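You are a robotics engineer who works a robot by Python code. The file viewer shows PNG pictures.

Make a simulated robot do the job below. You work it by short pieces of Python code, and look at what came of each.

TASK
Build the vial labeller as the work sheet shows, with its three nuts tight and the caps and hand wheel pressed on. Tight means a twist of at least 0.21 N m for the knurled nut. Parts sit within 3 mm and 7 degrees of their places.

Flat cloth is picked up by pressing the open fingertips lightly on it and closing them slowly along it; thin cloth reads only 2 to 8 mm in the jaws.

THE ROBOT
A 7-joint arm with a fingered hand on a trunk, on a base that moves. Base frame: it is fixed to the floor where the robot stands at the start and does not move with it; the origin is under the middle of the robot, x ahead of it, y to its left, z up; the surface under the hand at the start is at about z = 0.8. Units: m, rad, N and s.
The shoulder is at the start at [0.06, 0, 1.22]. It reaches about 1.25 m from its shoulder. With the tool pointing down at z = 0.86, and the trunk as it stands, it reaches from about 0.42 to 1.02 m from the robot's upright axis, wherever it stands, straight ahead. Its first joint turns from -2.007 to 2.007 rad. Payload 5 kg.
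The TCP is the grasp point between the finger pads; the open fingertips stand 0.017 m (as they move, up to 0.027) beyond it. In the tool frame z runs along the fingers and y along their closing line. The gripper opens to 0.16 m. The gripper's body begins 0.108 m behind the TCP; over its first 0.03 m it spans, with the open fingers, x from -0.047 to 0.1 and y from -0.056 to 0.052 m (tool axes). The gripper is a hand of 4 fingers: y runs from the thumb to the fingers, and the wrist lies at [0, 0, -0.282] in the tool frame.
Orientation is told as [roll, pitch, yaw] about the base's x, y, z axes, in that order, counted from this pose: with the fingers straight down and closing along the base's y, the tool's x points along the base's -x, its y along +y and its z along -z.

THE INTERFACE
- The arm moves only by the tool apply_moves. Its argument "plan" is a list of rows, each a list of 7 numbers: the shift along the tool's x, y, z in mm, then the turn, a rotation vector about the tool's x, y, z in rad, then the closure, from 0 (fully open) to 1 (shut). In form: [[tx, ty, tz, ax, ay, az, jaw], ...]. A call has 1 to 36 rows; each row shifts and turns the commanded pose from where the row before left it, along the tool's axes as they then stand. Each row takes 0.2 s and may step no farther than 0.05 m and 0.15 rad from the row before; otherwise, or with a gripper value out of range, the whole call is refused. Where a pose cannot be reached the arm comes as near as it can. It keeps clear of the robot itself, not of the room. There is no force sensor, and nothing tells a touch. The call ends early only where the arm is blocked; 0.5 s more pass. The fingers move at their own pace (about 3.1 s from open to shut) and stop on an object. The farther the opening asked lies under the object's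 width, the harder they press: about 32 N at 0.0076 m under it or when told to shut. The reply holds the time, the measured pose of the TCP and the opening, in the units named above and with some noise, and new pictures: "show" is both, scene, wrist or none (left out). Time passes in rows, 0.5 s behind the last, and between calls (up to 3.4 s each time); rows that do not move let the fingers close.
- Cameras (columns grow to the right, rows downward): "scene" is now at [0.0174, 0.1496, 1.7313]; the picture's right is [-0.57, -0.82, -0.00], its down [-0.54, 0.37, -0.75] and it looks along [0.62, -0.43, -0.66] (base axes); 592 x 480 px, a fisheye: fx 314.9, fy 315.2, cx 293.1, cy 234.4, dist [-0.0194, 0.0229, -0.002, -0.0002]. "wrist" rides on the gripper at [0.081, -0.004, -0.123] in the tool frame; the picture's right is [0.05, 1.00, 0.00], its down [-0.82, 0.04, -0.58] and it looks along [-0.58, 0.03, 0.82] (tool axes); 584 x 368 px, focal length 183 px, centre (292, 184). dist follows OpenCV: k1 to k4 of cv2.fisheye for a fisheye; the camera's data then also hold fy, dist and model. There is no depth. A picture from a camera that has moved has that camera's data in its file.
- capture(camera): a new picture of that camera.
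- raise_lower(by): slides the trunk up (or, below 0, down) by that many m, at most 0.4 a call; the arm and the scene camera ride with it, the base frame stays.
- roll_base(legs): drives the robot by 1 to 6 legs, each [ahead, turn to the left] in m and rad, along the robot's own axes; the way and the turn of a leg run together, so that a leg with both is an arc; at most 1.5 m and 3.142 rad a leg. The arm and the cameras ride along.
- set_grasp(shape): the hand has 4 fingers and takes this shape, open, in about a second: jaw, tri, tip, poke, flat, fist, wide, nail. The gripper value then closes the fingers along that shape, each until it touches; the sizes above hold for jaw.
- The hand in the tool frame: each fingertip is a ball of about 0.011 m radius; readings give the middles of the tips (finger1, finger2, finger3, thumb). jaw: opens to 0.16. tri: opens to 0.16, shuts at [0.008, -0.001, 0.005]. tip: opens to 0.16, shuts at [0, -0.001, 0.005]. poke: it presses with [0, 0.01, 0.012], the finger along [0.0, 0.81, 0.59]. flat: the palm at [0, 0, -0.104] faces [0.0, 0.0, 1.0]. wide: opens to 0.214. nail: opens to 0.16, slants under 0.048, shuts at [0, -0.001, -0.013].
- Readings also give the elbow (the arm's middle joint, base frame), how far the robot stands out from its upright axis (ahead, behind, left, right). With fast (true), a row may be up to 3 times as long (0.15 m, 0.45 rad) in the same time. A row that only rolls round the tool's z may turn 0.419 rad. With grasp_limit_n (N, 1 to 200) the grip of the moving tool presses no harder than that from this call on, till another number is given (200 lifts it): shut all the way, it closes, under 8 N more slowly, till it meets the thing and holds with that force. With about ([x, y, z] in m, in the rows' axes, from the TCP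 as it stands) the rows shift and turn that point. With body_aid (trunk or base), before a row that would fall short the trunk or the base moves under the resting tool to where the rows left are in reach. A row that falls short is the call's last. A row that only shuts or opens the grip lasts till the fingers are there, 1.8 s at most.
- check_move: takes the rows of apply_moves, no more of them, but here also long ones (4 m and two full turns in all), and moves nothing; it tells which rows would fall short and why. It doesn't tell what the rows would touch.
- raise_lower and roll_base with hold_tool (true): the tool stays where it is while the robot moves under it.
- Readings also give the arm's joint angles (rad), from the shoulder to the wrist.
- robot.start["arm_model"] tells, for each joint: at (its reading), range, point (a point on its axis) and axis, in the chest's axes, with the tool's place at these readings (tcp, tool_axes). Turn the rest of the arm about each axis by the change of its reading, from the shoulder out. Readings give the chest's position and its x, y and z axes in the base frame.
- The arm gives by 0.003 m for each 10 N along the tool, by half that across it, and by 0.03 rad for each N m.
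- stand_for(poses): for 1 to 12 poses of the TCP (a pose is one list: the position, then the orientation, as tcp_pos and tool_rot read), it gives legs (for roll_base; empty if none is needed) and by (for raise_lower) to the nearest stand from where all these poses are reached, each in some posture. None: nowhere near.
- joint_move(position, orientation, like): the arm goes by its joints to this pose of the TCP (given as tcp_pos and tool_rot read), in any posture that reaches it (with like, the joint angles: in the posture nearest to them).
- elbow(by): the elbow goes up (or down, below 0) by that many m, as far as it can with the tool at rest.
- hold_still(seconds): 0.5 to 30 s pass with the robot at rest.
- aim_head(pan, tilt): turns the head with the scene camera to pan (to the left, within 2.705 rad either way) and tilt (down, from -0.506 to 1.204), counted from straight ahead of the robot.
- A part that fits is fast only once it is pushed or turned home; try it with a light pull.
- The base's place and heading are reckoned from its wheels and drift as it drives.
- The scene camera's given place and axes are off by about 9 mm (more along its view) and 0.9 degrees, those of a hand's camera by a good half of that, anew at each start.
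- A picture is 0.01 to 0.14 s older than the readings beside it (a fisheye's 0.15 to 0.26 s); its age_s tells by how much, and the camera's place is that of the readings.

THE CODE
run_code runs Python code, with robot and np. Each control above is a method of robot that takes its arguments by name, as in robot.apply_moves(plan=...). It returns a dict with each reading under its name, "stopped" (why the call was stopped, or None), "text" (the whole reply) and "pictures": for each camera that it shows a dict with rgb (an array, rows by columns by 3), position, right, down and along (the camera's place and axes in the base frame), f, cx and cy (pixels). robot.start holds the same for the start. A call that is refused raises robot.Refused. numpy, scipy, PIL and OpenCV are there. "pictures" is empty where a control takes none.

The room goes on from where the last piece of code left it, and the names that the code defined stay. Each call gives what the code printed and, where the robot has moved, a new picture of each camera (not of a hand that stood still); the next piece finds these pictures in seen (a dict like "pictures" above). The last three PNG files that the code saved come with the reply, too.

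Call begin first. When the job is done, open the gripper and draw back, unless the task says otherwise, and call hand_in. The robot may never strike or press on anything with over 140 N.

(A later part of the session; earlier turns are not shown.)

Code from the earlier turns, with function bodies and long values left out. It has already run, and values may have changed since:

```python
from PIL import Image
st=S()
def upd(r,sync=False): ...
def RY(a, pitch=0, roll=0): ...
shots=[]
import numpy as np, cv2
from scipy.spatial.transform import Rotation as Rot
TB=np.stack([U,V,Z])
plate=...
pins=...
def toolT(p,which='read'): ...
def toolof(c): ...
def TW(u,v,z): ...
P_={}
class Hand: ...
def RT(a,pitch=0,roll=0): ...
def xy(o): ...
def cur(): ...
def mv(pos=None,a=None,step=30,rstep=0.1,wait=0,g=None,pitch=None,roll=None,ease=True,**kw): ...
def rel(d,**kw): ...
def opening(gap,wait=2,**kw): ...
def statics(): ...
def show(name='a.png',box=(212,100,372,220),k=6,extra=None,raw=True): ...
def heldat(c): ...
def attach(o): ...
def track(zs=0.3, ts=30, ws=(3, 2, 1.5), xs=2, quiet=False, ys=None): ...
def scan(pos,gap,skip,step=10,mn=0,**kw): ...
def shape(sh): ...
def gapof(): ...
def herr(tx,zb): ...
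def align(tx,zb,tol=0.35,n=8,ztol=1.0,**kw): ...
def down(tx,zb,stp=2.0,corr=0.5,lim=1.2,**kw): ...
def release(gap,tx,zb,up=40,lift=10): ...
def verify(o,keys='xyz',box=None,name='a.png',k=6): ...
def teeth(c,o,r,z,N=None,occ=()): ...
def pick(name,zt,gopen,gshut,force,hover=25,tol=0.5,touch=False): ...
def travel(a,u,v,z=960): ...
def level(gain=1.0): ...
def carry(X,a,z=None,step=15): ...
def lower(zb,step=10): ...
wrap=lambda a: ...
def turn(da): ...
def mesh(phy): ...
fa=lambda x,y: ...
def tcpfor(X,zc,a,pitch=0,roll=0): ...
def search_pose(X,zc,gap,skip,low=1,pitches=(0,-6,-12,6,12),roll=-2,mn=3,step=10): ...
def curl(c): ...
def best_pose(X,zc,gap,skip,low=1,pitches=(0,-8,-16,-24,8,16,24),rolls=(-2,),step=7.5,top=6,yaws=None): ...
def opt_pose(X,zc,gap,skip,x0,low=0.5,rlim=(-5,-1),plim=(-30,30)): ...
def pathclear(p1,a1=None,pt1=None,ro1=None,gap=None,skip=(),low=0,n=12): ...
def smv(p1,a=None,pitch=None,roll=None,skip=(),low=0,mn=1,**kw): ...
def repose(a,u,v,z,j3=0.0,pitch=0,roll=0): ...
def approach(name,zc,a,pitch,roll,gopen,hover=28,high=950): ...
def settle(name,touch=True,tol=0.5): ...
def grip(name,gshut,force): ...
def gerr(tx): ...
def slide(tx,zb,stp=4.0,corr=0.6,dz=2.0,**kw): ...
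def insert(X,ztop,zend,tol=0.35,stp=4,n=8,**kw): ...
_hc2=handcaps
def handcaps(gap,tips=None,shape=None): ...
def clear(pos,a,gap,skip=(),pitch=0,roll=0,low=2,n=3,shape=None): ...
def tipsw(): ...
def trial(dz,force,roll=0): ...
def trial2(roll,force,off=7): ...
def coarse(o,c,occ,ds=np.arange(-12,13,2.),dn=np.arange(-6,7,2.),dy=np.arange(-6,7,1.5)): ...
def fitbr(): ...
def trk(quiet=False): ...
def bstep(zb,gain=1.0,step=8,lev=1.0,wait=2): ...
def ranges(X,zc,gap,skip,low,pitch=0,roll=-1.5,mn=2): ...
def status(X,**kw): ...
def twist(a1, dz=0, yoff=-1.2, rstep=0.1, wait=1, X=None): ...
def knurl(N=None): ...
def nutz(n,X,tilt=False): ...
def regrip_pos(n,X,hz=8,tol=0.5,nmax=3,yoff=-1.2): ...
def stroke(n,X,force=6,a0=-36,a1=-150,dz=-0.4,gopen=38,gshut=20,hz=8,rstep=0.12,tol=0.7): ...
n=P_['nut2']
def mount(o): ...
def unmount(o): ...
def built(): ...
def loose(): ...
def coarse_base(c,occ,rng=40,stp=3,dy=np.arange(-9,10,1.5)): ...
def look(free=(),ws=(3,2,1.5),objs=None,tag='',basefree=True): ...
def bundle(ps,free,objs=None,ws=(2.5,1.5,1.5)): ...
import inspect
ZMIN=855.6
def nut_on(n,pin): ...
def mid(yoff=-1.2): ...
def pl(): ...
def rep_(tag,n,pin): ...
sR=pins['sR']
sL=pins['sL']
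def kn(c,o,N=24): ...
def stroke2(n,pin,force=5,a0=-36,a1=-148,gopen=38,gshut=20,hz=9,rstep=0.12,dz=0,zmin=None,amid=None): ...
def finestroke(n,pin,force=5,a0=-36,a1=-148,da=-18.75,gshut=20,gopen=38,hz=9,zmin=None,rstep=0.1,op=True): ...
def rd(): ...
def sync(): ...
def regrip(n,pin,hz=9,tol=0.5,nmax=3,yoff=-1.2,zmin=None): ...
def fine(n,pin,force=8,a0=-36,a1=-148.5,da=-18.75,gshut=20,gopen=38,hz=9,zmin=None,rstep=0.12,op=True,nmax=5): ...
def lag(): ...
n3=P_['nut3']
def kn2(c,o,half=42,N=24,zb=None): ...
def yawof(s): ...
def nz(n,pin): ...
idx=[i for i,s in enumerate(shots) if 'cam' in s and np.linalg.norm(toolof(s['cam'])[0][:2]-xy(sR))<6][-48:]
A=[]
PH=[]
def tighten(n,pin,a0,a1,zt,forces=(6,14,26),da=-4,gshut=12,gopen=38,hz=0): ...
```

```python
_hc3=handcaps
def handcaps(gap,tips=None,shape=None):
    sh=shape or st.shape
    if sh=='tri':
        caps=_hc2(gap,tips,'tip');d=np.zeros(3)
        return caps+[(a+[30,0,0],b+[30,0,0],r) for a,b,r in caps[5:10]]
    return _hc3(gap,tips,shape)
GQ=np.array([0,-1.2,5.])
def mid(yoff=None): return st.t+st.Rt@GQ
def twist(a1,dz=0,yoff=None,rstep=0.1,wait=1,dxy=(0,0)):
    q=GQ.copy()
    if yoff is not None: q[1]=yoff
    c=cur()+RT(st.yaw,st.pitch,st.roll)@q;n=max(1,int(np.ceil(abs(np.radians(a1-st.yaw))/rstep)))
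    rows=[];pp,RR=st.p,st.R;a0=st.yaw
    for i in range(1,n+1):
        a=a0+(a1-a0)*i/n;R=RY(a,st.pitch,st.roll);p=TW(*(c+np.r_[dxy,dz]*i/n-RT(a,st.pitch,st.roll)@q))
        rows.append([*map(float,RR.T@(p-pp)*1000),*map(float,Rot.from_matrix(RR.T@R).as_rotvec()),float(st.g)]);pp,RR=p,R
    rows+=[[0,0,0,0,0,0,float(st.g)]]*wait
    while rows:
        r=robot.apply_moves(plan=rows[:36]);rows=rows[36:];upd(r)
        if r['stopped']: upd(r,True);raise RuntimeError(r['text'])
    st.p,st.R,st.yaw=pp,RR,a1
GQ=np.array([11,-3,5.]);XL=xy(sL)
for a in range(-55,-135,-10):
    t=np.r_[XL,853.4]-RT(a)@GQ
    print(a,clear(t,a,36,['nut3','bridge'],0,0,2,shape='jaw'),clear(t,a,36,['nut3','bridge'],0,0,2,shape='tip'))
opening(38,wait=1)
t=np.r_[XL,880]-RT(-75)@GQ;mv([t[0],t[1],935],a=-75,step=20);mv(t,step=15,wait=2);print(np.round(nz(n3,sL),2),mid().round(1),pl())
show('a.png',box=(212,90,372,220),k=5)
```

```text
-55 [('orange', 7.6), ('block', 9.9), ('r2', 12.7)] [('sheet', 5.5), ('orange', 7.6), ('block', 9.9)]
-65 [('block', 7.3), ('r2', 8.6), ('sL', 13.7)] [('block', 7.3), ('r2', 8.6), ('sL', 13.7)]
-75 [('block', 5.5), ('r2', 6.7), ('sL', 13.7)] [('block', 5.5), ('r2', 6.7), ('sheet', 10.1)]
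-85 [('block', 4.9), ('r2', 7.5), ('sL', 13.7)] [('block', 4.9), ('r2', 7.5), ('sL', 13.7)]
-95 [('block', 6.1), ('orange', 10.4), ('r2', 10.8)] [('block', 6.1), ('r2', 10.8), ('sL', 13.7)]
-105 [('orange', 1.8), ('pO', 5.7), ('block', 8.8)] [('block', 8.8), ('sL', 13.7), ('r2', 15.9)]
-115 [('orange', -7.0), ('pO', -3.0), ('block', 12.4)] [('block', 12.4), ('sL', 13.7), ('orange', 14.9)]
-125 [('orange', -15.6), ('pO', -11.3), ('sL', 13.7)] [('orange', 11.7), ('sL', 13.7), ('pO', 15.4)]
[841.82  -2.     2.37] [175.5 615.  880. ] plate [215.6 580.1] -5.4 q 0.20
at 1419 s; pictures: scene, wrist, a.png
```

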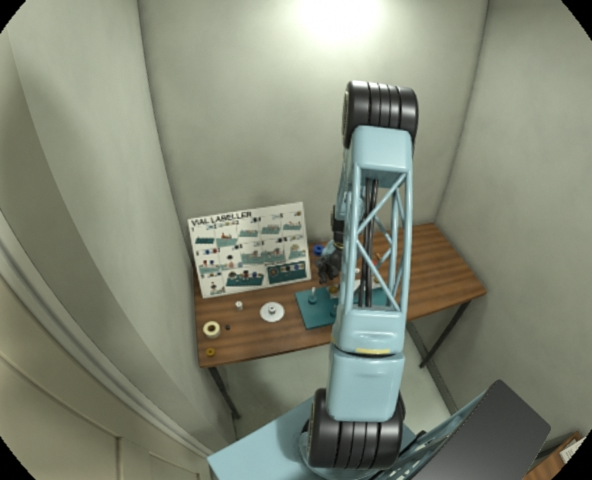

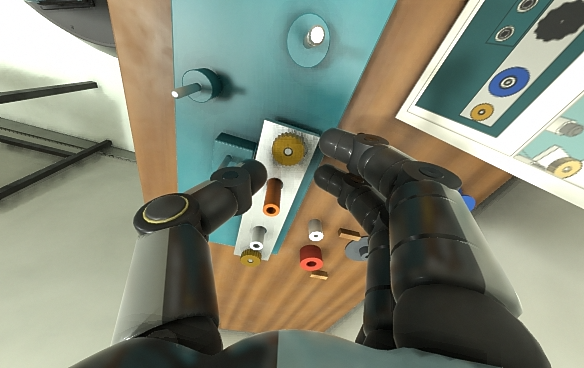

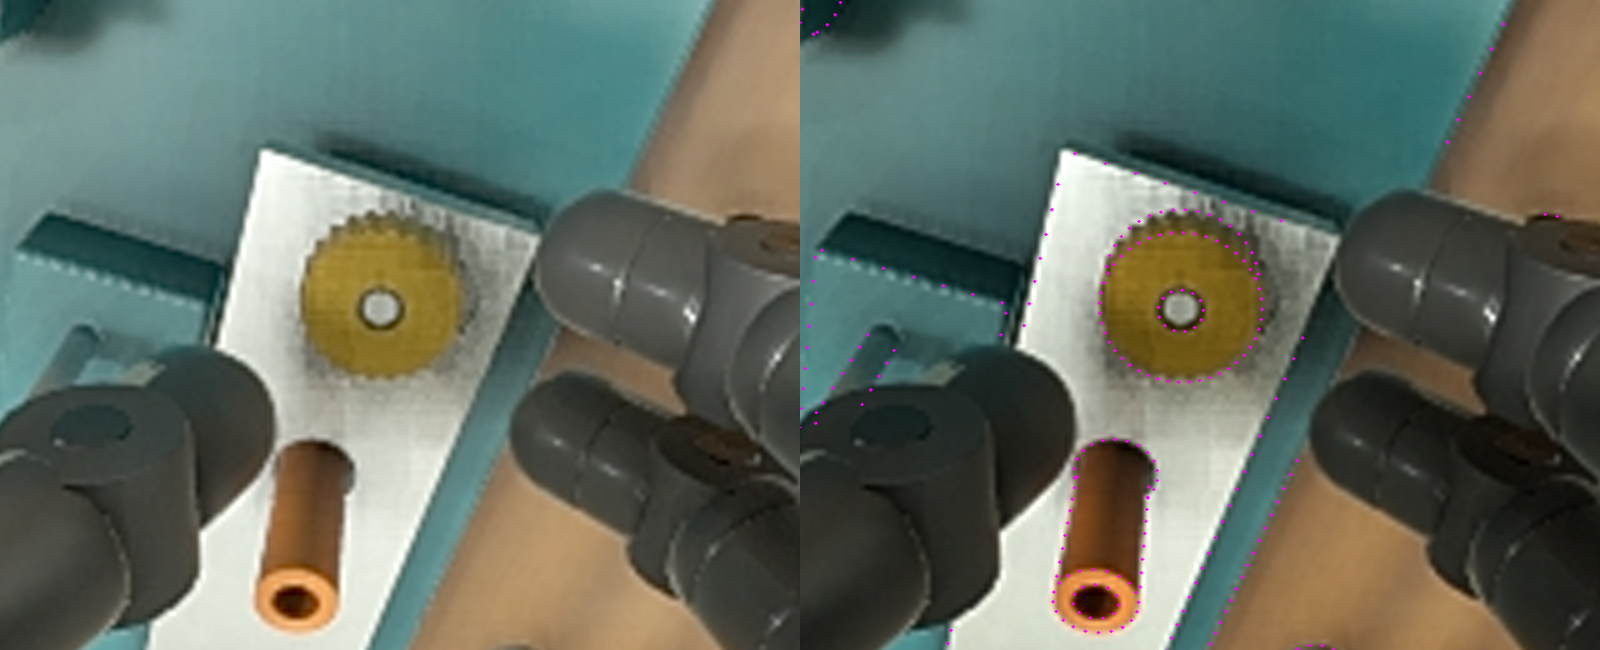

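```python
GQ=np.array([12,-1.5,5.])
def regrip(n,pin,hz=9,tol=0.5,nmax=3,yoff=None,zmin=None):
    zmin=ZMIN if zmin is None else zmin
    for i in range(nmax+1):
        z=nz(n,pin);e=np.r_[xy(pin),max(z[0]+hz,zmin)]-mid()
        if (np.linalg.norm(e[:2])<tol and -0.45<e[2]<0.45) or i==nmax: return z,e
        rel(np.clip(e*(0.85 if np.abs(e).max()>1.2 else 0.7),-8,8),wait=2,step=5)
def tighten(n,pin,a0,a1,zt,forces=(6,14,26),da=-4,gshut=12,gopen=38,hz=0,op=True):
    p0=xy(plate).copy();y0=plate.p['yaw'];sync()
    rel([0,0,zt+3-mid()[2]],wait=0,step=8);twist(a0+4,rstep=0.14,wait=0);twist(a0,rstep=0.05,wait=1)
    z,e=regrip(n,pin,hz,tol=0.5,nmax=6,zmin=zt+0.2);a=a0
    def pr(tag):
        tp=(np.array(st.r['fingertips'])*1000).round(1)[[0,1,3]];e=RT(st.yaw).T@np.r_[xy(pin)-mid()[:2],0]
        print(f' {tag} a {a:.0f} ph {z[1]:.2f} amp {z[2]:.0f} midz {mid()[2]:.1f} e {e[:2].round(1)} gap {gapof():.1f} lag {lag():.1f} d {(cur()-st.t).round(1)} base {(xy(plate)-p0).round(1)} {plate.p["yaw"]-y0:.0f} tips {tp[:,1:].ravel()}')
    def bad(): return np.linalg.norm(xy(plate)-p0)>2.5 or abs(plate.p['yaw']-y0)>15 or mid()[2]>zt+2.2 or np.linalg.norm(xy(pin)-mid()[:2])>3
    pr('open')
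    for f in forces:
        opening(gshut,wait=3,grasp_limit_n=f);z=nz(n,pin);pr(f'F{f}')
        if bad(): break
    while a>a1+1:
        if bad(): print('stop');break
        a=max(a+da,a1);twist(a,float(np.clip(zt-mid()[2],-0.4,0.2)),rstep=0.05,wait=1);z=nz(n,pin);pr('')
    show('a.png',box=(222,100,362,220),k=6)
    if op: opening(gopen,wait=1);z=nz(n,pin);pr('open')
tighten(n3,sL,-92,-128,854.1,forces=(7,14,22),gshut=0)
```

```text
open a -92 ph -1.97 amp 6 midz 853.9 e [-0.3  0.2] gap 38.3 lag -3.2 d [-0.6  0.   0.6] base [ 0.2 -0.2] 1 tips [ 28.3   5.6  29.5   5.9 -30.5   4.4]
 F7 a -92 ph -1.10 amp 9 midz 853.9 e [-0.2  0. ] gap 17.5 lag -3.6 d [-0.6 -0.1  0.7] base [ 0.1 -0.2] 1 tips [ 11.5   5.1  16.5   5.7 -24.3   4.1]
 F14 a -92 ph -1.00 amp 8 midz 853.9 e [ 0.4 -0. ] gap 11.5 lag -2.0 d [-1.2 -0.1  0.7] base [ 0.1 -0.2] 1 tips [  8.9   4.7  13.3   6.4 -20.    4.3]
 F22 a -92 ph -0.68 amp 1 midz 853.8 e [ 0.8 -0.1] gap 10.6 lag -1.8 d [-1.6 -0.2  0.7] base [ 0.1 -0.2] 1 tips [  8.1   5.   12.9   5.1 -18.8   3.4]
  a -96 ph -0.75 amp 6 midz 854.1 e [0.9 0. ] gap 10.0 lag -3.5 d [-1.6 -0.   0.6] base [ 0.  -0.1] 1 tips [  8.1   5.   12.9   5.1 -18.8   3.4]
  a -100 ph -1.98 amp 1 midz 853.9 e [1.  0.2] gap 10.3 lag -4.2 d [-1.7  0.2  0.8] base [ 0.1 -0.1] 1 tips [  8.1   5.   12.9   5.1 -18.8   3.4]
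  a -104 ph -1.97 amp 1 midz 854.0 e [1.1 0.3] gap 10.3 lag -6.8 d [-1.8  0.4  0.9] base [ 0.2 -0.2] 1 tips [  8.1   5.   12.9   5.1 -18.8   3.4]
  a -108 ph -2.67 amp 1 midz 854.2 e [0.3 0.6] gap 10.5 lag -4.5 d [-1.   0.5  0.7] base [ 0.1 -0.1] 0 tips [  6.6   5.6  13.7   5.1 -18.8   3.4]
  a -112 ph 2.86 amp 1 midz 854.1 e [0.2 0.3] gap 10.5 lag -6.0 d [-1.   0.1  0.7] base [ 0.2 -0.1] 0 tips [  5.7   4.2  13.7   5.1 -18.8   3.4]
  a -116 ph 1.49 amp 1 midz 854.0 e [0.1 0.4] gap 10.6 lag -10.0 d [-0.8  0.1  0.8] base [ 0.2 -0.2] -0 tips [  4.2   3.7  13.7   5.1 -18.8   3.4]
  a -120 ph 0.31 amp 1 midz 853.9 e [-0.1  0.6] gap 10.5 lag -14.9 d [-0.5  0.   0.9] base [ 0.2 -0.1] 0 tips [  4.2   3.7  15.1   6.1 -18.8   3.4]
  a -124 ph -0.27 amp 1 midz 854.1 e [-0.4  1.1] gap 10.4 lag -14.5 d [-0.   0.4  1. ] base [ 0.2 -0.1] 1 tips [  4.4   4.1  15.1   6.1 -18.8   3.4]
  a -128 ph -1.60 amp 1 midz 854.1 e [-0.4  1.1] gap 10.3 lag -18.7 d [0.  0.3 1. ] base [ 0.2 -0.1] -0 tips [  4.4   4.1  15.1   6.1 -18.8   3.4]
 open a -128 ph -2.99 amp 8 midz 855.0 e [-0.3  0. ] gap 38.5 lag 1.7 d [-0.6 -0.2  0.1] base [ 0.2 -0.2] 0 tips [ 29.2   6.7  29.3   5.4 -32.1   3.4]
at 1438 s; pictures: scene, wrist, a.png
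```

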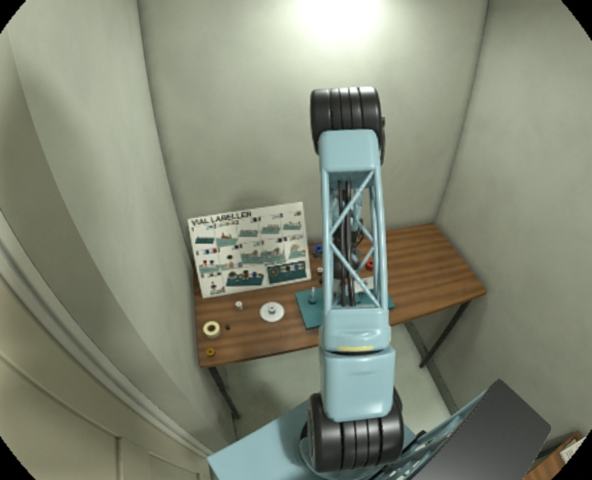

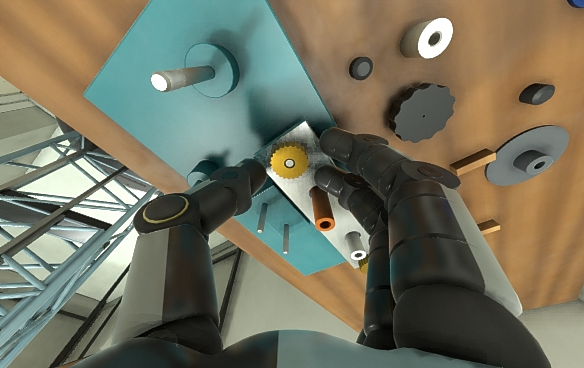

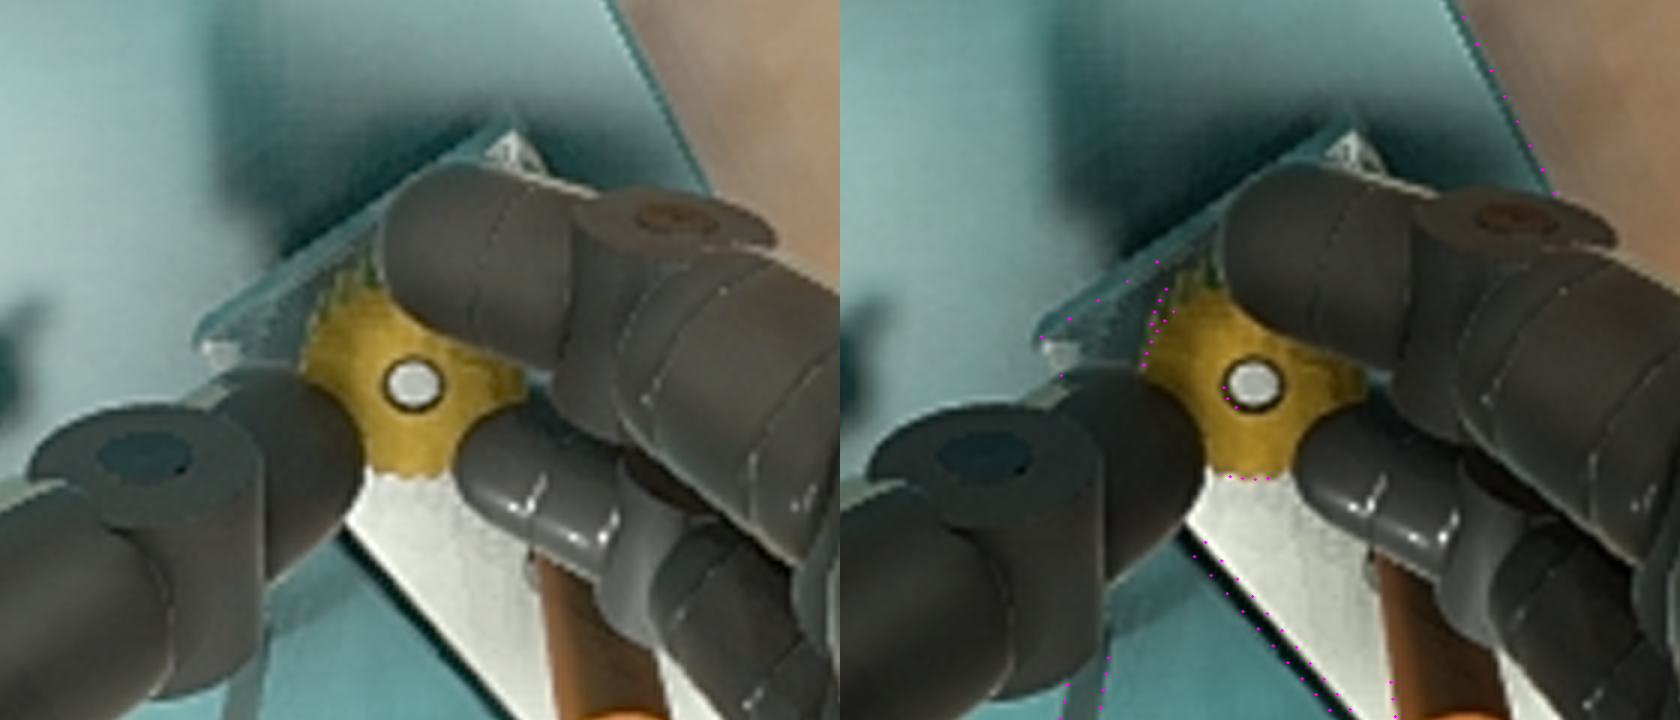

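```python
sync();rel([0,0,20],step=8);mv([*cur()[:2],915],step=20)
n3.p['z']=841.5-plate.pose()[1][2]
XR=xy(sR)
for a in range(-75,-145,-10):
    t=np.r_[XR,854]-RT(a)@GQ
    print(a,clear(t,a,36,['nut2','bridge'],0,0,2,shape='jaw'),clear(t,a,36,['nut2','bridge'],0,0,2,shape='tip'))
t=np.r_[XR,872]-RT(-88)@GQ;mv([t[0],t[1],915],a=-88,step=25);mv(t,step=15,wait=2);print(np.round(nz(n,sR),2),mid().round(1),pl())
```

```text
-75 [('white', 14.8), ('sR', 15.5), ('sp1', 19.5)] [('sR', 15.5), ('rol3', 17.0), ('red', 17.1)]
-85 [('sR', 15.5), ('white', 17.9), ('sp1', 19.5)] [('sR', 15.5), ('red', 17.1), ('sp1', 19.5)]
-95 [('sR', 15.5), ('sp1', 19.5), ('white', 21.8)] [('sR', 15.5), ('red', 18.9), ('sp1', 19.5)]
-105 [('sR', 15.5), ('sp1', 19.5), ('plate', 23.9)] [('sR', 15.5), ('red', 17.1), ('sp1', 19.5)]
-115 [('sR', 15.5), ('sp1', 19.5), ('plate', 23.9)] [('sR', 15.5), ('red', 17.1), ('sp1', 19.5)]
-125 [('sR', 15.5), ('sp1', 19.5), ('plate', 23.9)] [('sR', 15.5), ('red', 17.4), ('sp1', 19.5)]
-135 [('sR', 15.5), ('sp1', 19.5), ('white', 22.3)] [('sR', 15.5), ('sp1', 19.5), ('white', 22.3)]
[841.05   2.13   6.81] [355.8 614.2 870.4] plate [215.6 580. ] -4.1 q 0.18
at 1444 s; pictures: scene, wrist
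```

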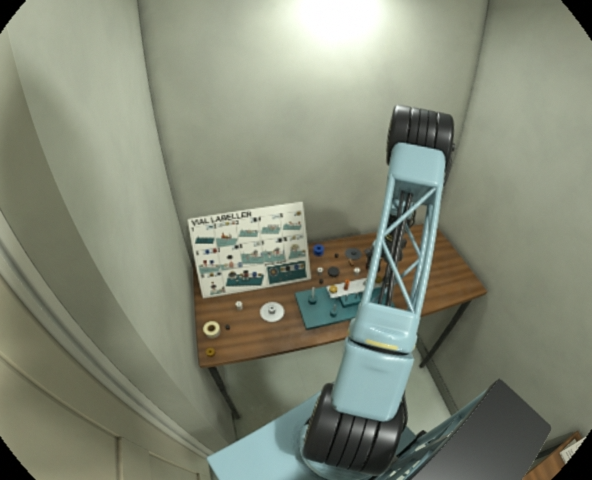

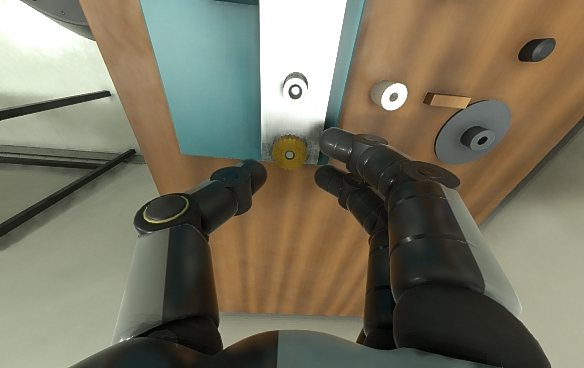

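```python
sync()
for a in (-105,-125,-148.75):
    t=np.r_[XR,873]-RT(a)@np.array([0,-1.2,5.]);mv(t,a=a,wait=2);print(a,np.round(nz(n,sR),2),np.round(teeth(st.c,n,14.2,14,24,occ=[st.hand]),2))
def crop(c,X,z,h=22,k=12):
    g=np.linspace(-h,h,2*h*k);U,V=np.meshgrid(g,-g);P=np.stack([U+X[0],V+X[1],np.full_like(U,z)],-1).reshape(-1,3);uv=c.proj(P).reshape(len(g),len(g),2).astype(np.float32)
    return cv2.remap(c.rgb,uv[...,0],uv[...,1],cv2.INTER_CUBIC)
Image.fromarray(np.hstack([crop(shots[515]['cam'],XR,855.6),crop(st.c,XR,855.6)])).save('a.png')
```

```text
-105 [841.53   2.15   5.89] [24.    1.97  7.47]
-125 [841.72   2.17   9.85] [23.    2.11  9.64]
-148.75 [841.88   2.04  22.96] [24.    1.88 27.36]
at 1449 s; pictures: scene, wrist, a.png
```

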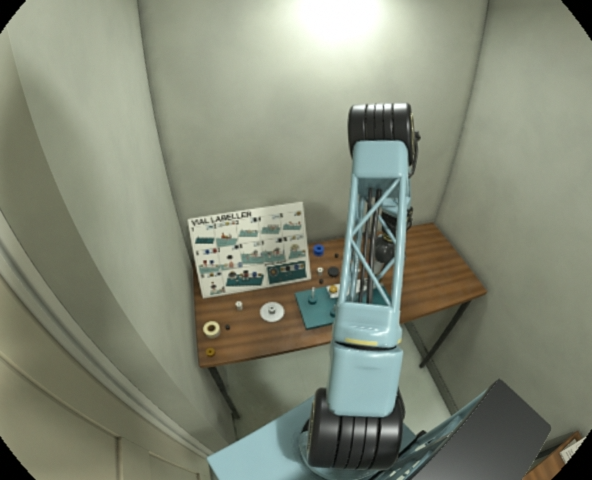

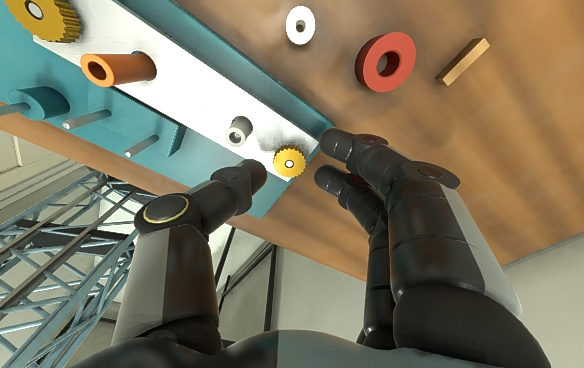

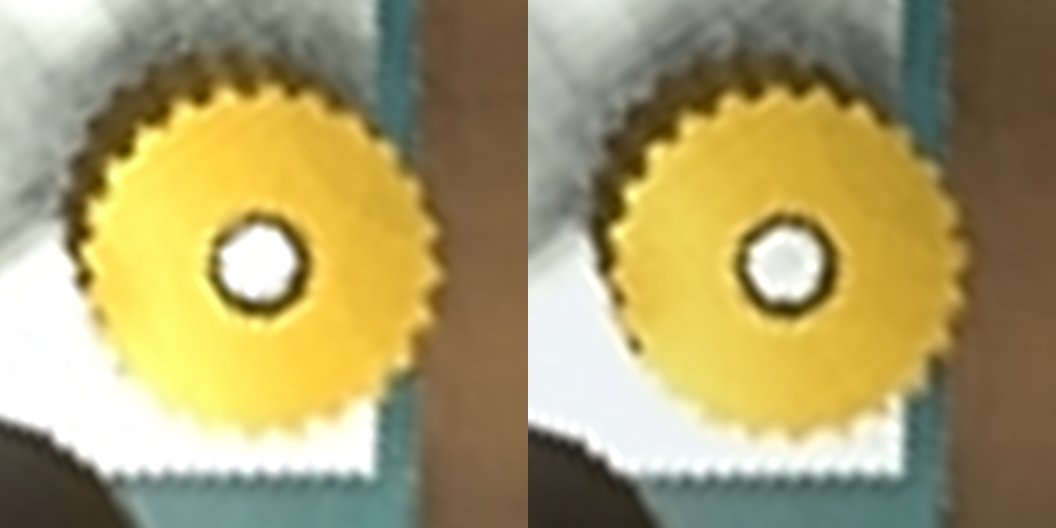

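```python
for i in range(5):
    print(st.r['time_s'],np.round(nz(n,sR),2),np.round(teeth(st.c,n,14.2,14,24,occ=[st.hand]),2),'left',np.round(kn2(st.c,n3),2),pl())
    if i<4: upd(robot.hold_still(seconds=20))
# history of the right nut as seen from afar
def hist(o,i0,stp=12):
    for i in range(i0,len(shots),stp):
        s=shots[i]
        if 'cam' not in s: continue
        c=s['cam'];uv=c.proj(o.at([0,0,14]))[0];d=np.linalg.norm(o.at([0,0,14])-c.C)
        if 10<uv[0]<574 and 10<uv[1]<300: print(i,round(yawof(s)),round(d),uv.round(),np.round(kn2(c,o),2))
print(len(shots),shots[-1].keys())
```

```text
1448.9 [841.87   2.04  24.64] [24.    1.85 29.93] left [2.51 6.65] plate [215.4 579.8] -2.8 q 0.28
1468.9 [841.92   2.11  23.83] [24.    1.94 26.23] left [2.51 6.16] plate [215.4 579.8] -2.4 q 0.28
1488.9 [841.84   2.07  25.3 ] [24.    1.88 28.46] left [2.57 6.85] plate [215.5 579.7] -2.3 q 0.28
1508.9 [841.87   2.07  24.41] [24.    1.9  26.81] left [2.68 7.01] plate [215.4 579.7] -2.1 q 0.28
1528.9 [841.9    2.09  25.56] [24.    1.9  28.43] left [2.6  6.46] plate [215.4 579.7] -2.1 q 0.28
753 dict_keys(['position', 'right', 'down', 'along', 'f', 'cx', 'cy', 'age_s', 'rgb', 'tag', 'cmd', 'read', 'joints', 'shape', 'gap', 'tips', 'cam'])
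at 1529 s; pictures: scene, wrist
```

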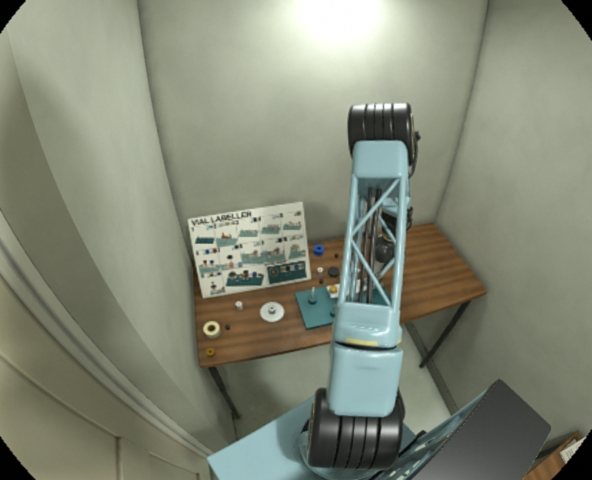

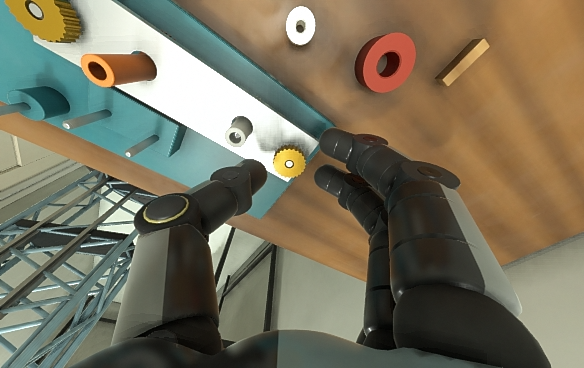

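```python
sync();t=np.r_[XR,873]-RT(-88)@GQ;mv(t,a=-88,wait=2);nz(n,sR)
tighten(n,sR,-92,-128,854.1,forces=(7,14,22),gshut=0)
```

```text
open a -92 ph 2.14 amp 7 midz 854.4 e [-0.2 -0. ] gap 38.1 lag -2.0 d [ 0.1 -0.4 -0.7] base [-0.1  0.1] -2 tips [ 28.6   5.8  29.3   5.4 -32.1   3.4]
 F7 a -92 ph 0.89 amp 1 midz 854.2 e [-0.1 -0. ] gap 12.1 lag -1.8 d [ 0.1 -0.4 -0.6] base [-0.1  0. ] -1 tips [  8.3   5.2  15.3   6.1 -21.8   3.8]
 F14 a -92 ph -3.09 amp 1 midz 854.1 e [0. 0.] gap 10.9 lag -1.6 d [-0.1 -0.4 -0.5] base [-0.1  0. ] -1 tips [  5.4   5.2  13.9   6.1 -20.9   3.5]
 F22 a -92 ph -1.45 amp 0 midz 854.1 e [ 0.3 -0. ] gap 10.1 lag -1.0 d [-0.4 -0.4 -0.5] base [-0.1  0. ] -1 tips [  4.9   4.9  13.9   6.1 -19.1   2.9]
  a -96 ph -2.75 amp 2 midz 854.1 e [0.4 0.3] gap 9.6 lag -1.0 d [-0.5 -0.1 -0.5] base [-0.1  0. ] -1 tips [  4.9   4.9  13.9   6.1 -19.    2.5]
  a -100 ph -2.64 amp 3 midz 854.2 e [0.1 0.4] gap 9.4 lag -5.7 d [-0.2 -0.1 -0.6] base [-0.1  0. ] -0 tips [  4.1   5.4  13.9   6.1 -19.    2.5]
  a -104 ph -2.75 amp 6 midz 854.0 e [0.1 0.5] gap 9.3 lag -13.5 d [-0.1 -0.1 -0.5] base [-0.1  0.1] -1 tips [  4.1   5.4  13.9   6.1 -19.    2.5]
  a -108 ph 2.28 amp 4 midz 854.1 e [0.1 0.8] gap 9.3 lag -13.8 d [ 0.   0.  -0.5] base [-0.1  0.1] -1 tips [  4.1   5.4  13.9   6.1 -19.    2.5]
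  a -112 ph -0.11 amp 7 midz 854.1 e [-0.   0.8] gap 9.3 lag -13.7 d [ 0.1  0.  -0.5] base [0. 0.] -0 tips [  4.1   5.4  13.9   6.1 -19.    2.5]
  a -116 ph -1.66 amp 3 midz 854.1 e [0.1 0.8] gap 8.0 lag -15.8 d [ 0.1  0.2 -0.4] base [-0.1 -0. ] -0 tips [  4.1   5.4  13.9   6.1 -18.3   3.8]
  a -120 ph -1.90 amp 2 midz 854.1 e [-0.3  1.1] gap 7.6 lag -16.9 d [ 0.6  0.1 -0.4] base [-0.1  0. ] -0 tips [  4.1   5.4  14.1   6.3 -20.5   3.7]
  a -124 ph -2.52 amp 2 midz 853.7 e [-0.6  0.8] gap 8.1 lag -2.5 d [ 0.9 -0.2 -0. ] base [-0.1 -0.1] 0 tips [  2.    4.2  13.6   6.  -18.9   2.8]
  a -128 ph -2.61 amp 2 midz 853.7 e [-0.8  0.5] gap 6.7 lag -5.3 d [ 0.9 -0.6  0.2] base [-0.1 -0.2] 1 tips [  0.9   4.9  13.6   6.  -18.4   4.1]
 open a -128 ph 2.59 amp 8 midz 855.0 e [-0.7 -0.4] gap 39.7 lag -1.8 d [ 0.2 -1.2 -1.1] base [-0.  -0.2] 1 tips [ 29.8   5.5  29.7   6.8 -31.8   3.7]
at 1552 s; pictures: scene, wrist, a.png
```

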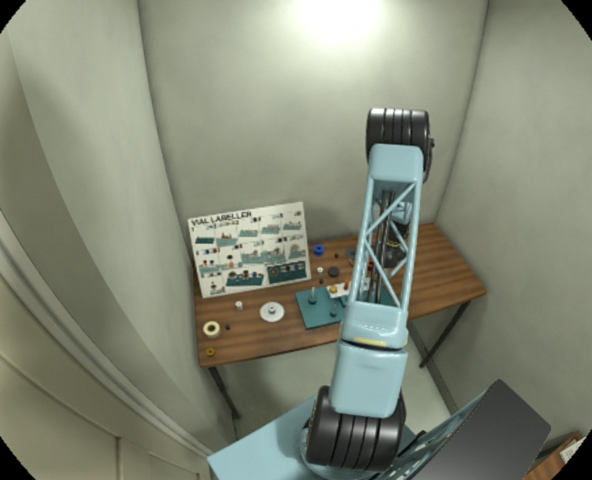

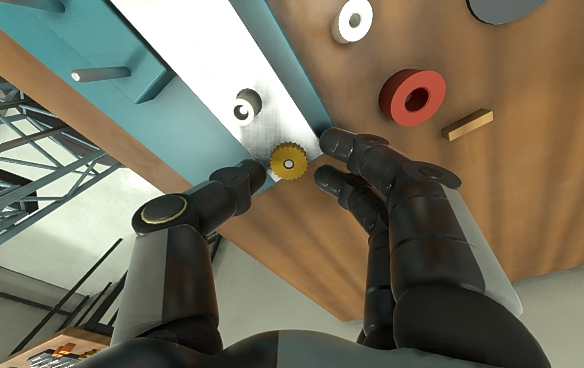

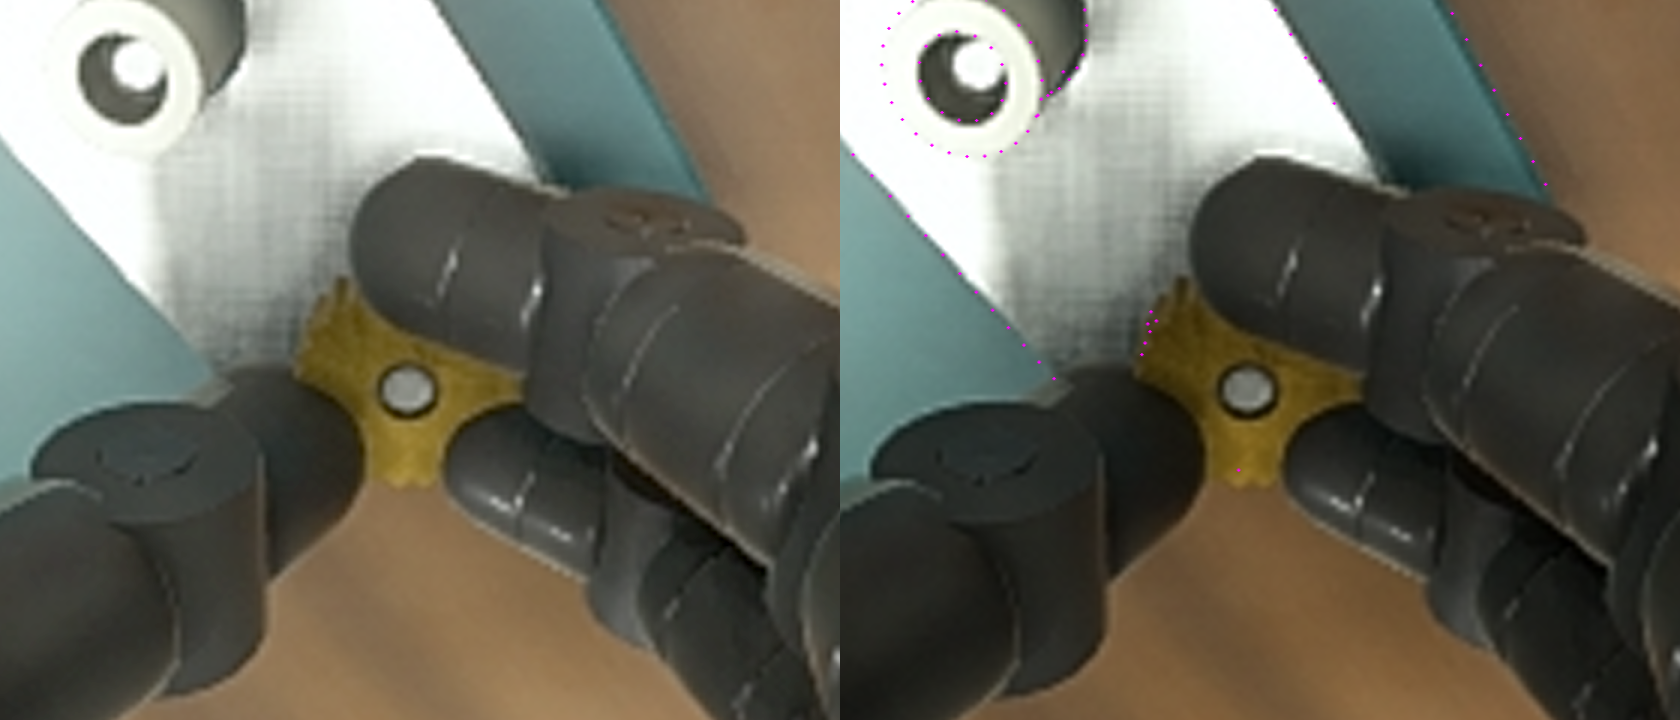

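```python
sync();rel([0,0,20],step=8);mv([*cur()[:2],935],step=20)
opening(160,wait=0,grasp_limit_n=200);shape('tip');GQ=np.array([0,-1.2,5.]);opening(40,wait=0)
NUTLOG=[]
def nutcheck(lst,z=915,a=-148):
    for o,pin in lst:
        t=np.r_[xy(pin),z]-RT(a)@np.array([45,0,0.]);smv(t,a=a,pitch=0,roll=0,step=30,wait=3);r=[]
        for i in range(2): zz=nz(o,pin);r.append([*zz,*teeth(st.c,o,14.2,14,24,occ=[st.hand])[1:]])
        NUTLOG.append((o.name,st.r['time_s'],r,len(shots)-1));print(o.name,st.r['time_s'],np.round(r,2).tolist(),pl())
nutcheck([(n,sR),(n3,sL)])
Image.fromarray(np.hstack([crop(shots[NUTLOG[0][3]]['cam'],xy(sR),855.6),crop(st.c,xy(sL),855.6)])).save('a.png')
```

```text
nut2 1563.9 [[842.06, 2.45, 20.68, 2.21, 14.1], [842.0, 2.43, 20.78, 2.21, 14.51]] plate [215.5 579.9] -3.1 q 0.22
nut3 1566.2 [[839.7, 3.0, 18.19, -3.14, 15.02], [839.63, 3.02, 19.02, -3.11, 15.16]] plate [215.6 580. ] -5.2 q 0.23
at 1566 s; pictures: scene, wrist, a.png
```

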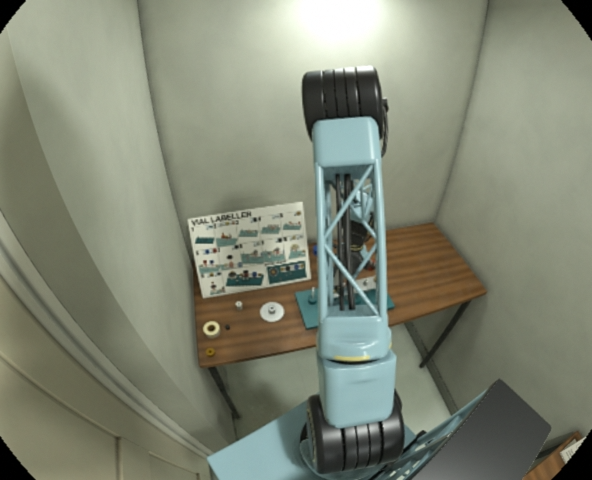

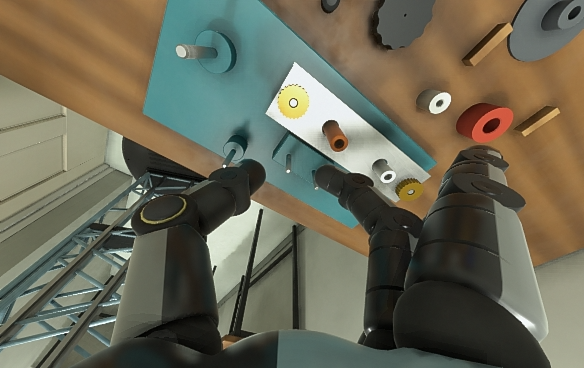

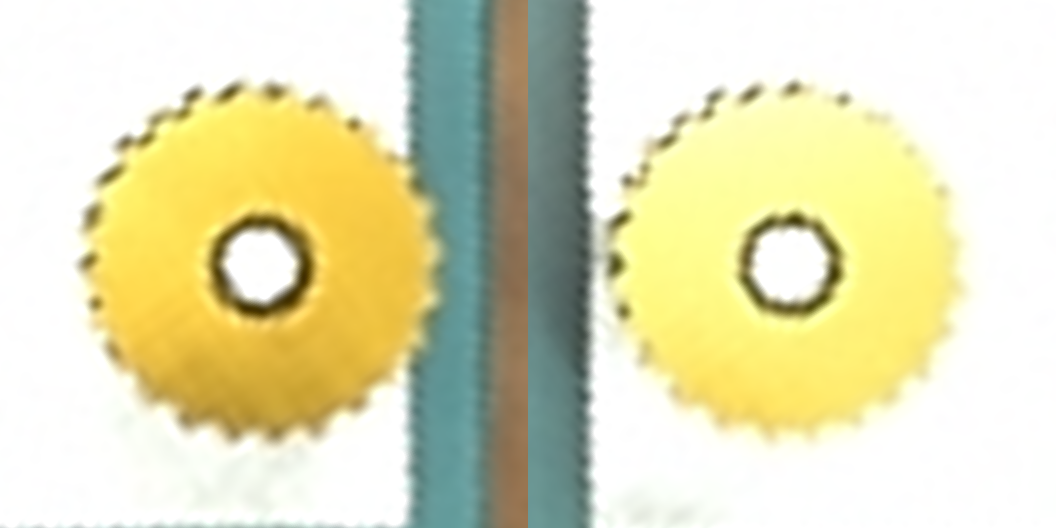

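```python
for o in (n,n3): o.p['z']=841.5-plate.pose()[1][2]
red=P_['red'];blue=P_['blue'] if 'blue' in P_ else None;print(list(P_.keys()));print(red.p,blue.p if blue else None)
print('pick red',ranges(xy(red),818.6,52,['red'],2))
XO=xy(P_['orange']);XW=xy(P_['white']);print(XO,xy(pins['pO']),XW,xy(pins['pW']))
print('place red',ranges(XO,858.5,50,['red','orange','pO'],2))
print('place blue',ranges(XW,860,50,['blue','white','pW'],2))
best_pose(xy(blue),823,54,['blue'],low=2,step=7.5,top=8)
print(blue.prims if hasattr(blue,'prims') else vars(blue).keys())
```

```text
['rol2', 'rol3', 'red', 'nut3', 'sp1', 'sp2', 'cap2', 'cap3', 'disc', 'wheel', 'blue', 'nut1', 'nut2', 'rol1', 'roll', 'cap1', 'white', 'orange', 'reeld', 'yellow', 'bridge']
{'x': 380.1871635218043, 'y': 719.9100034727526, 'z': 801.5427821386317, 'tx': 0.0, 'ty': 0.0, 'yaw': 0.0, 'r': 19.922504411203477, 'h': 25.309389478191232, 'ri': 8.742908988025567} {'x': 199.53653782930894, 'y': 854.6955347925756, 'z': 801.4282192094145, 'tx': 0.0, 'ty': 0.0, 'yaw': 0.0, 'r': 22.007975819553764, 'rc': 13.468326243541028, 't': 2.5, 'h': 25.615734662769142, 'ri': 8.3}
pick red [(-240, -100, 'disc'), (-68, -64, 'disc'), (-32, -32, 'rest1'), (-12, -12, 'rol3'), (8, 8, 'plate')]
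[227.1883 614.6892] [226.6556 614.645 ] [306.337  613.6497] [306.6603 614.2158]
place red [(-272, -268, 'r3'), (-232, -216, 'nut3'), (-144, -128, 'r2'), (-96, -88, 'r3'), (-56, -32, 'nut3'), (44, 52, 'r2')]
place blue [(-292, -212, 'nut2'), (-148, -36, 'orange'), (52, 52, 'r3')]
   (-165.0, 24, -2, [('sheet', -4.0), ('table', 2.4), ('back', 4.7)])
   (67.5, -24, -2, [('sheet', -4.2), ('back', -3.3), ('rol2', -3.3)])
   (-165.0, 16, -2, [('sheet', -6.3), ('back', 1.2), ('table', 6.4)])
   (67.5, -16, -2, [('sheet', -7.8), ('back', -6.6), ('rol2', -2.7)])
   (-240.0, 0, -2, [('back', -9.6), ('wheel', -1.0), ('sheet', 7.4)])
   (-172.5, 24, -2, [('sheet', -9.1), ('table', 2.4), ('disc', 6.3)])
   (75.0, -24, -2, [('back', -9.3), ('wheel', -6.6), ('table', 2.4)])
   (-157.5, 24, -2, [('back', -9.4), ('sheet', 2.0), ('table', 2.4)])
dict_keys(['name', 'secs', 'p', 'chan', 'parent'])
at 1566 s; pictures: none, as the robot has not moved
```

```python
sync();mv([*cur()[:2],950],step=20)
approach('red',818.6,-136,0,-1.5,52)
settle('red',False)
grip('red',30,7)
show('a.png',box=(212,100,372,230),k=5)
```

```text
clear [('rest2', 17.0), ('rol3', 18.6), ('table', 21.5)]
 centre err [0.46 1.38 1.23] D [-0.4 -1.2  0.6  1.5  1.2  0.1] n 961 part [380.12 719.81]
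 centre err [ 0.03 -0.42 -0.3 ] D [ 0.3 -0.7  0.1  1.1  0.5 -0. ] n 950 part [380.18 719.86]
 centre err [-0.3  -0.98 -0.16] D [ 0.3 -1.   0.3  2.1  1.5  0.2] n 960 part [380.16 719.97]
 centre err [-0.23 -0.16  0.15] D [-0.3 -1.1  0.4  1.6  2.7  0.5] n 965 part [380.12 719.96]
 before closing: mid [380.36 720.13 818.45] [380.13 719.96] cmd-true [-0.   0.1  0.8]
 gap 0.0354 [[30.0, 106.0, -2.0], [0.0, 28.0, 6.0], [-30.0, 103.0, 1.0], [0.0, -31.0, 4.0]]
 held: base [379.55 719.43 801.55] tilt [ 3. -1.] in tool [ 0.08 -1.51 21.75] ax [-0. 24.] n 311 med 0.17 sd [0.05 0.05 0.05 3.63 3.54] gap 0.0354
 held: base [378.89 719.16 806.77] tilt [4. 0.] in tool [ 0.09 -1.52 21.74] ax [-1. 24.] n 285 med 0.18 sd [0.06 0.06 0.05 4.06 4.43] gap 0.0354
at 1580 s; pictures: scene, wrist, a.png
```

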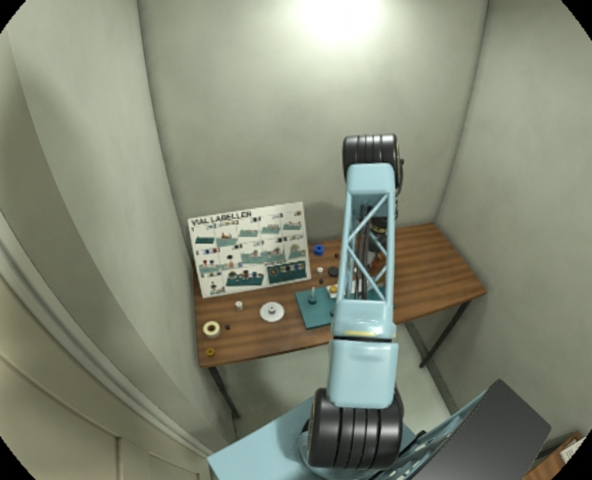

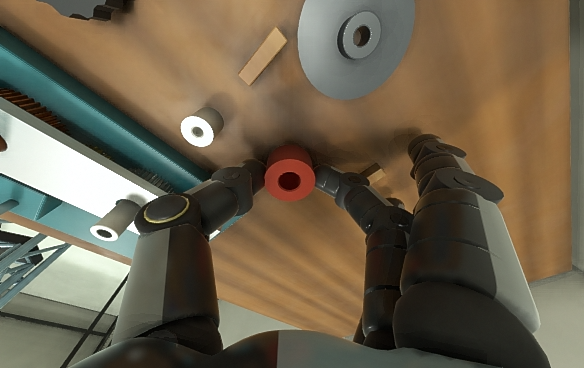

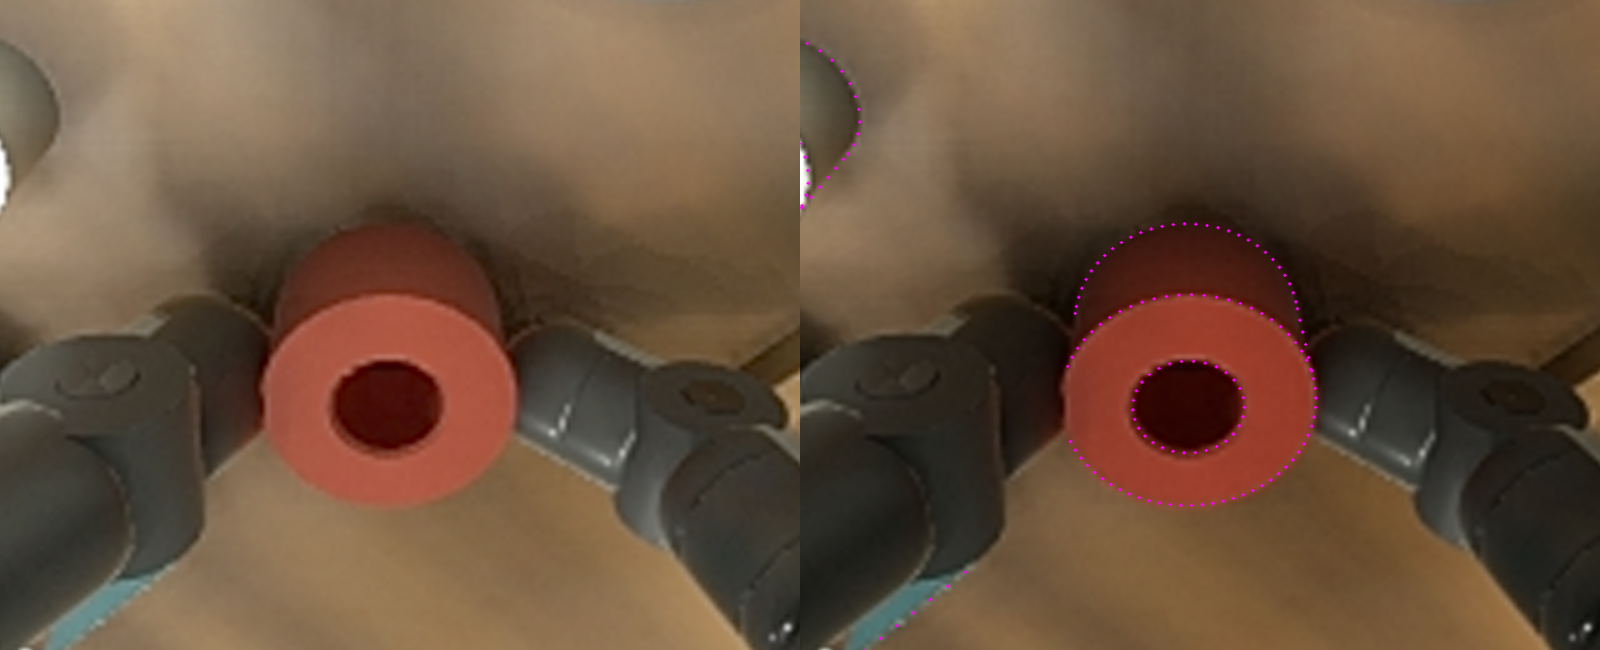

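```python
org=P_['orange'];wh=P_['white'];print(org.p,org.secs)
carry(xy(org),-136)
def topof(o): return o.at([0,0,o.p['h']]).ravel()
for i in range(2):
    look([(org,'x',0.5),(org,'y',0.5),(org,'tx',8),(org,'ty',8)]);print(topof(org).round(2),xy(org).round(2),xy(pins['pO']).round(2),org.p['tx'],org.p['ty'])
lower(897)
look([(org,'x',0.5),(org,'y',0.5),(org,'tx',8),(org,'ty',8)]);print(topof(org).round(2),xy(org).round(2),org.p['tx'],org.p['ty'])
show('a.png',box=(212,90,372,220),k=5)
```

```text
{'x': 11.45570883123167, 'y': 34.74825120988629, 'z': 1.640963819055979, 'tx': 4.264877784514091, 'ty': -0.9863993418062954, 'yaw': np.float64(2.052825600123218), 'R': 24.126598118885436, 't': 9.769738992356393, 'r': 8.008280360810337, 'h': 60.914280284946734, 'ri': 4.335580161275405} [('cyl', 'R', 0, 't', 't'), ('cyl', 'r', 't', 'h', 'tsb'), ('hole', 'ri', 'h')]
 held: base [228.45 614.94 907.46] tilt [ 2. -3.] in tool [ 0.06 -1.51 21.78] ax [ 0. 23.] n 326 med 0.15 sd [0.04 0.04 0.05 2.89 3.04] gap 0.0354
[0.548, 0.675, -0.283, 1.965, 0.335, 0.52, 0.098]
[227.3  614.52 880.67] [227.37 614.76] [226.79 614.65] 3.9287953527240855 -1.211416794040536
[227.33 614.59 880.67] [227.41 614.81] [226.8  614.65] 3.5793474826478175 -1.4292587299377306
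 held: base [227.6  615.22 896.53] tilt [ 1. -4.] in tool [-0.01 -1.52 21.81] ax [ 1. 23.] n 324 med 0.14 sd [0.04 0.04 0.05 2.88 3.1 ] gap 0.0354
[227.05 614.35 880.67] [227.2  614.65] 4.955157509261821 -2.5120766722364287
at 1587 s; pictures: scene, wrist, a.png
```

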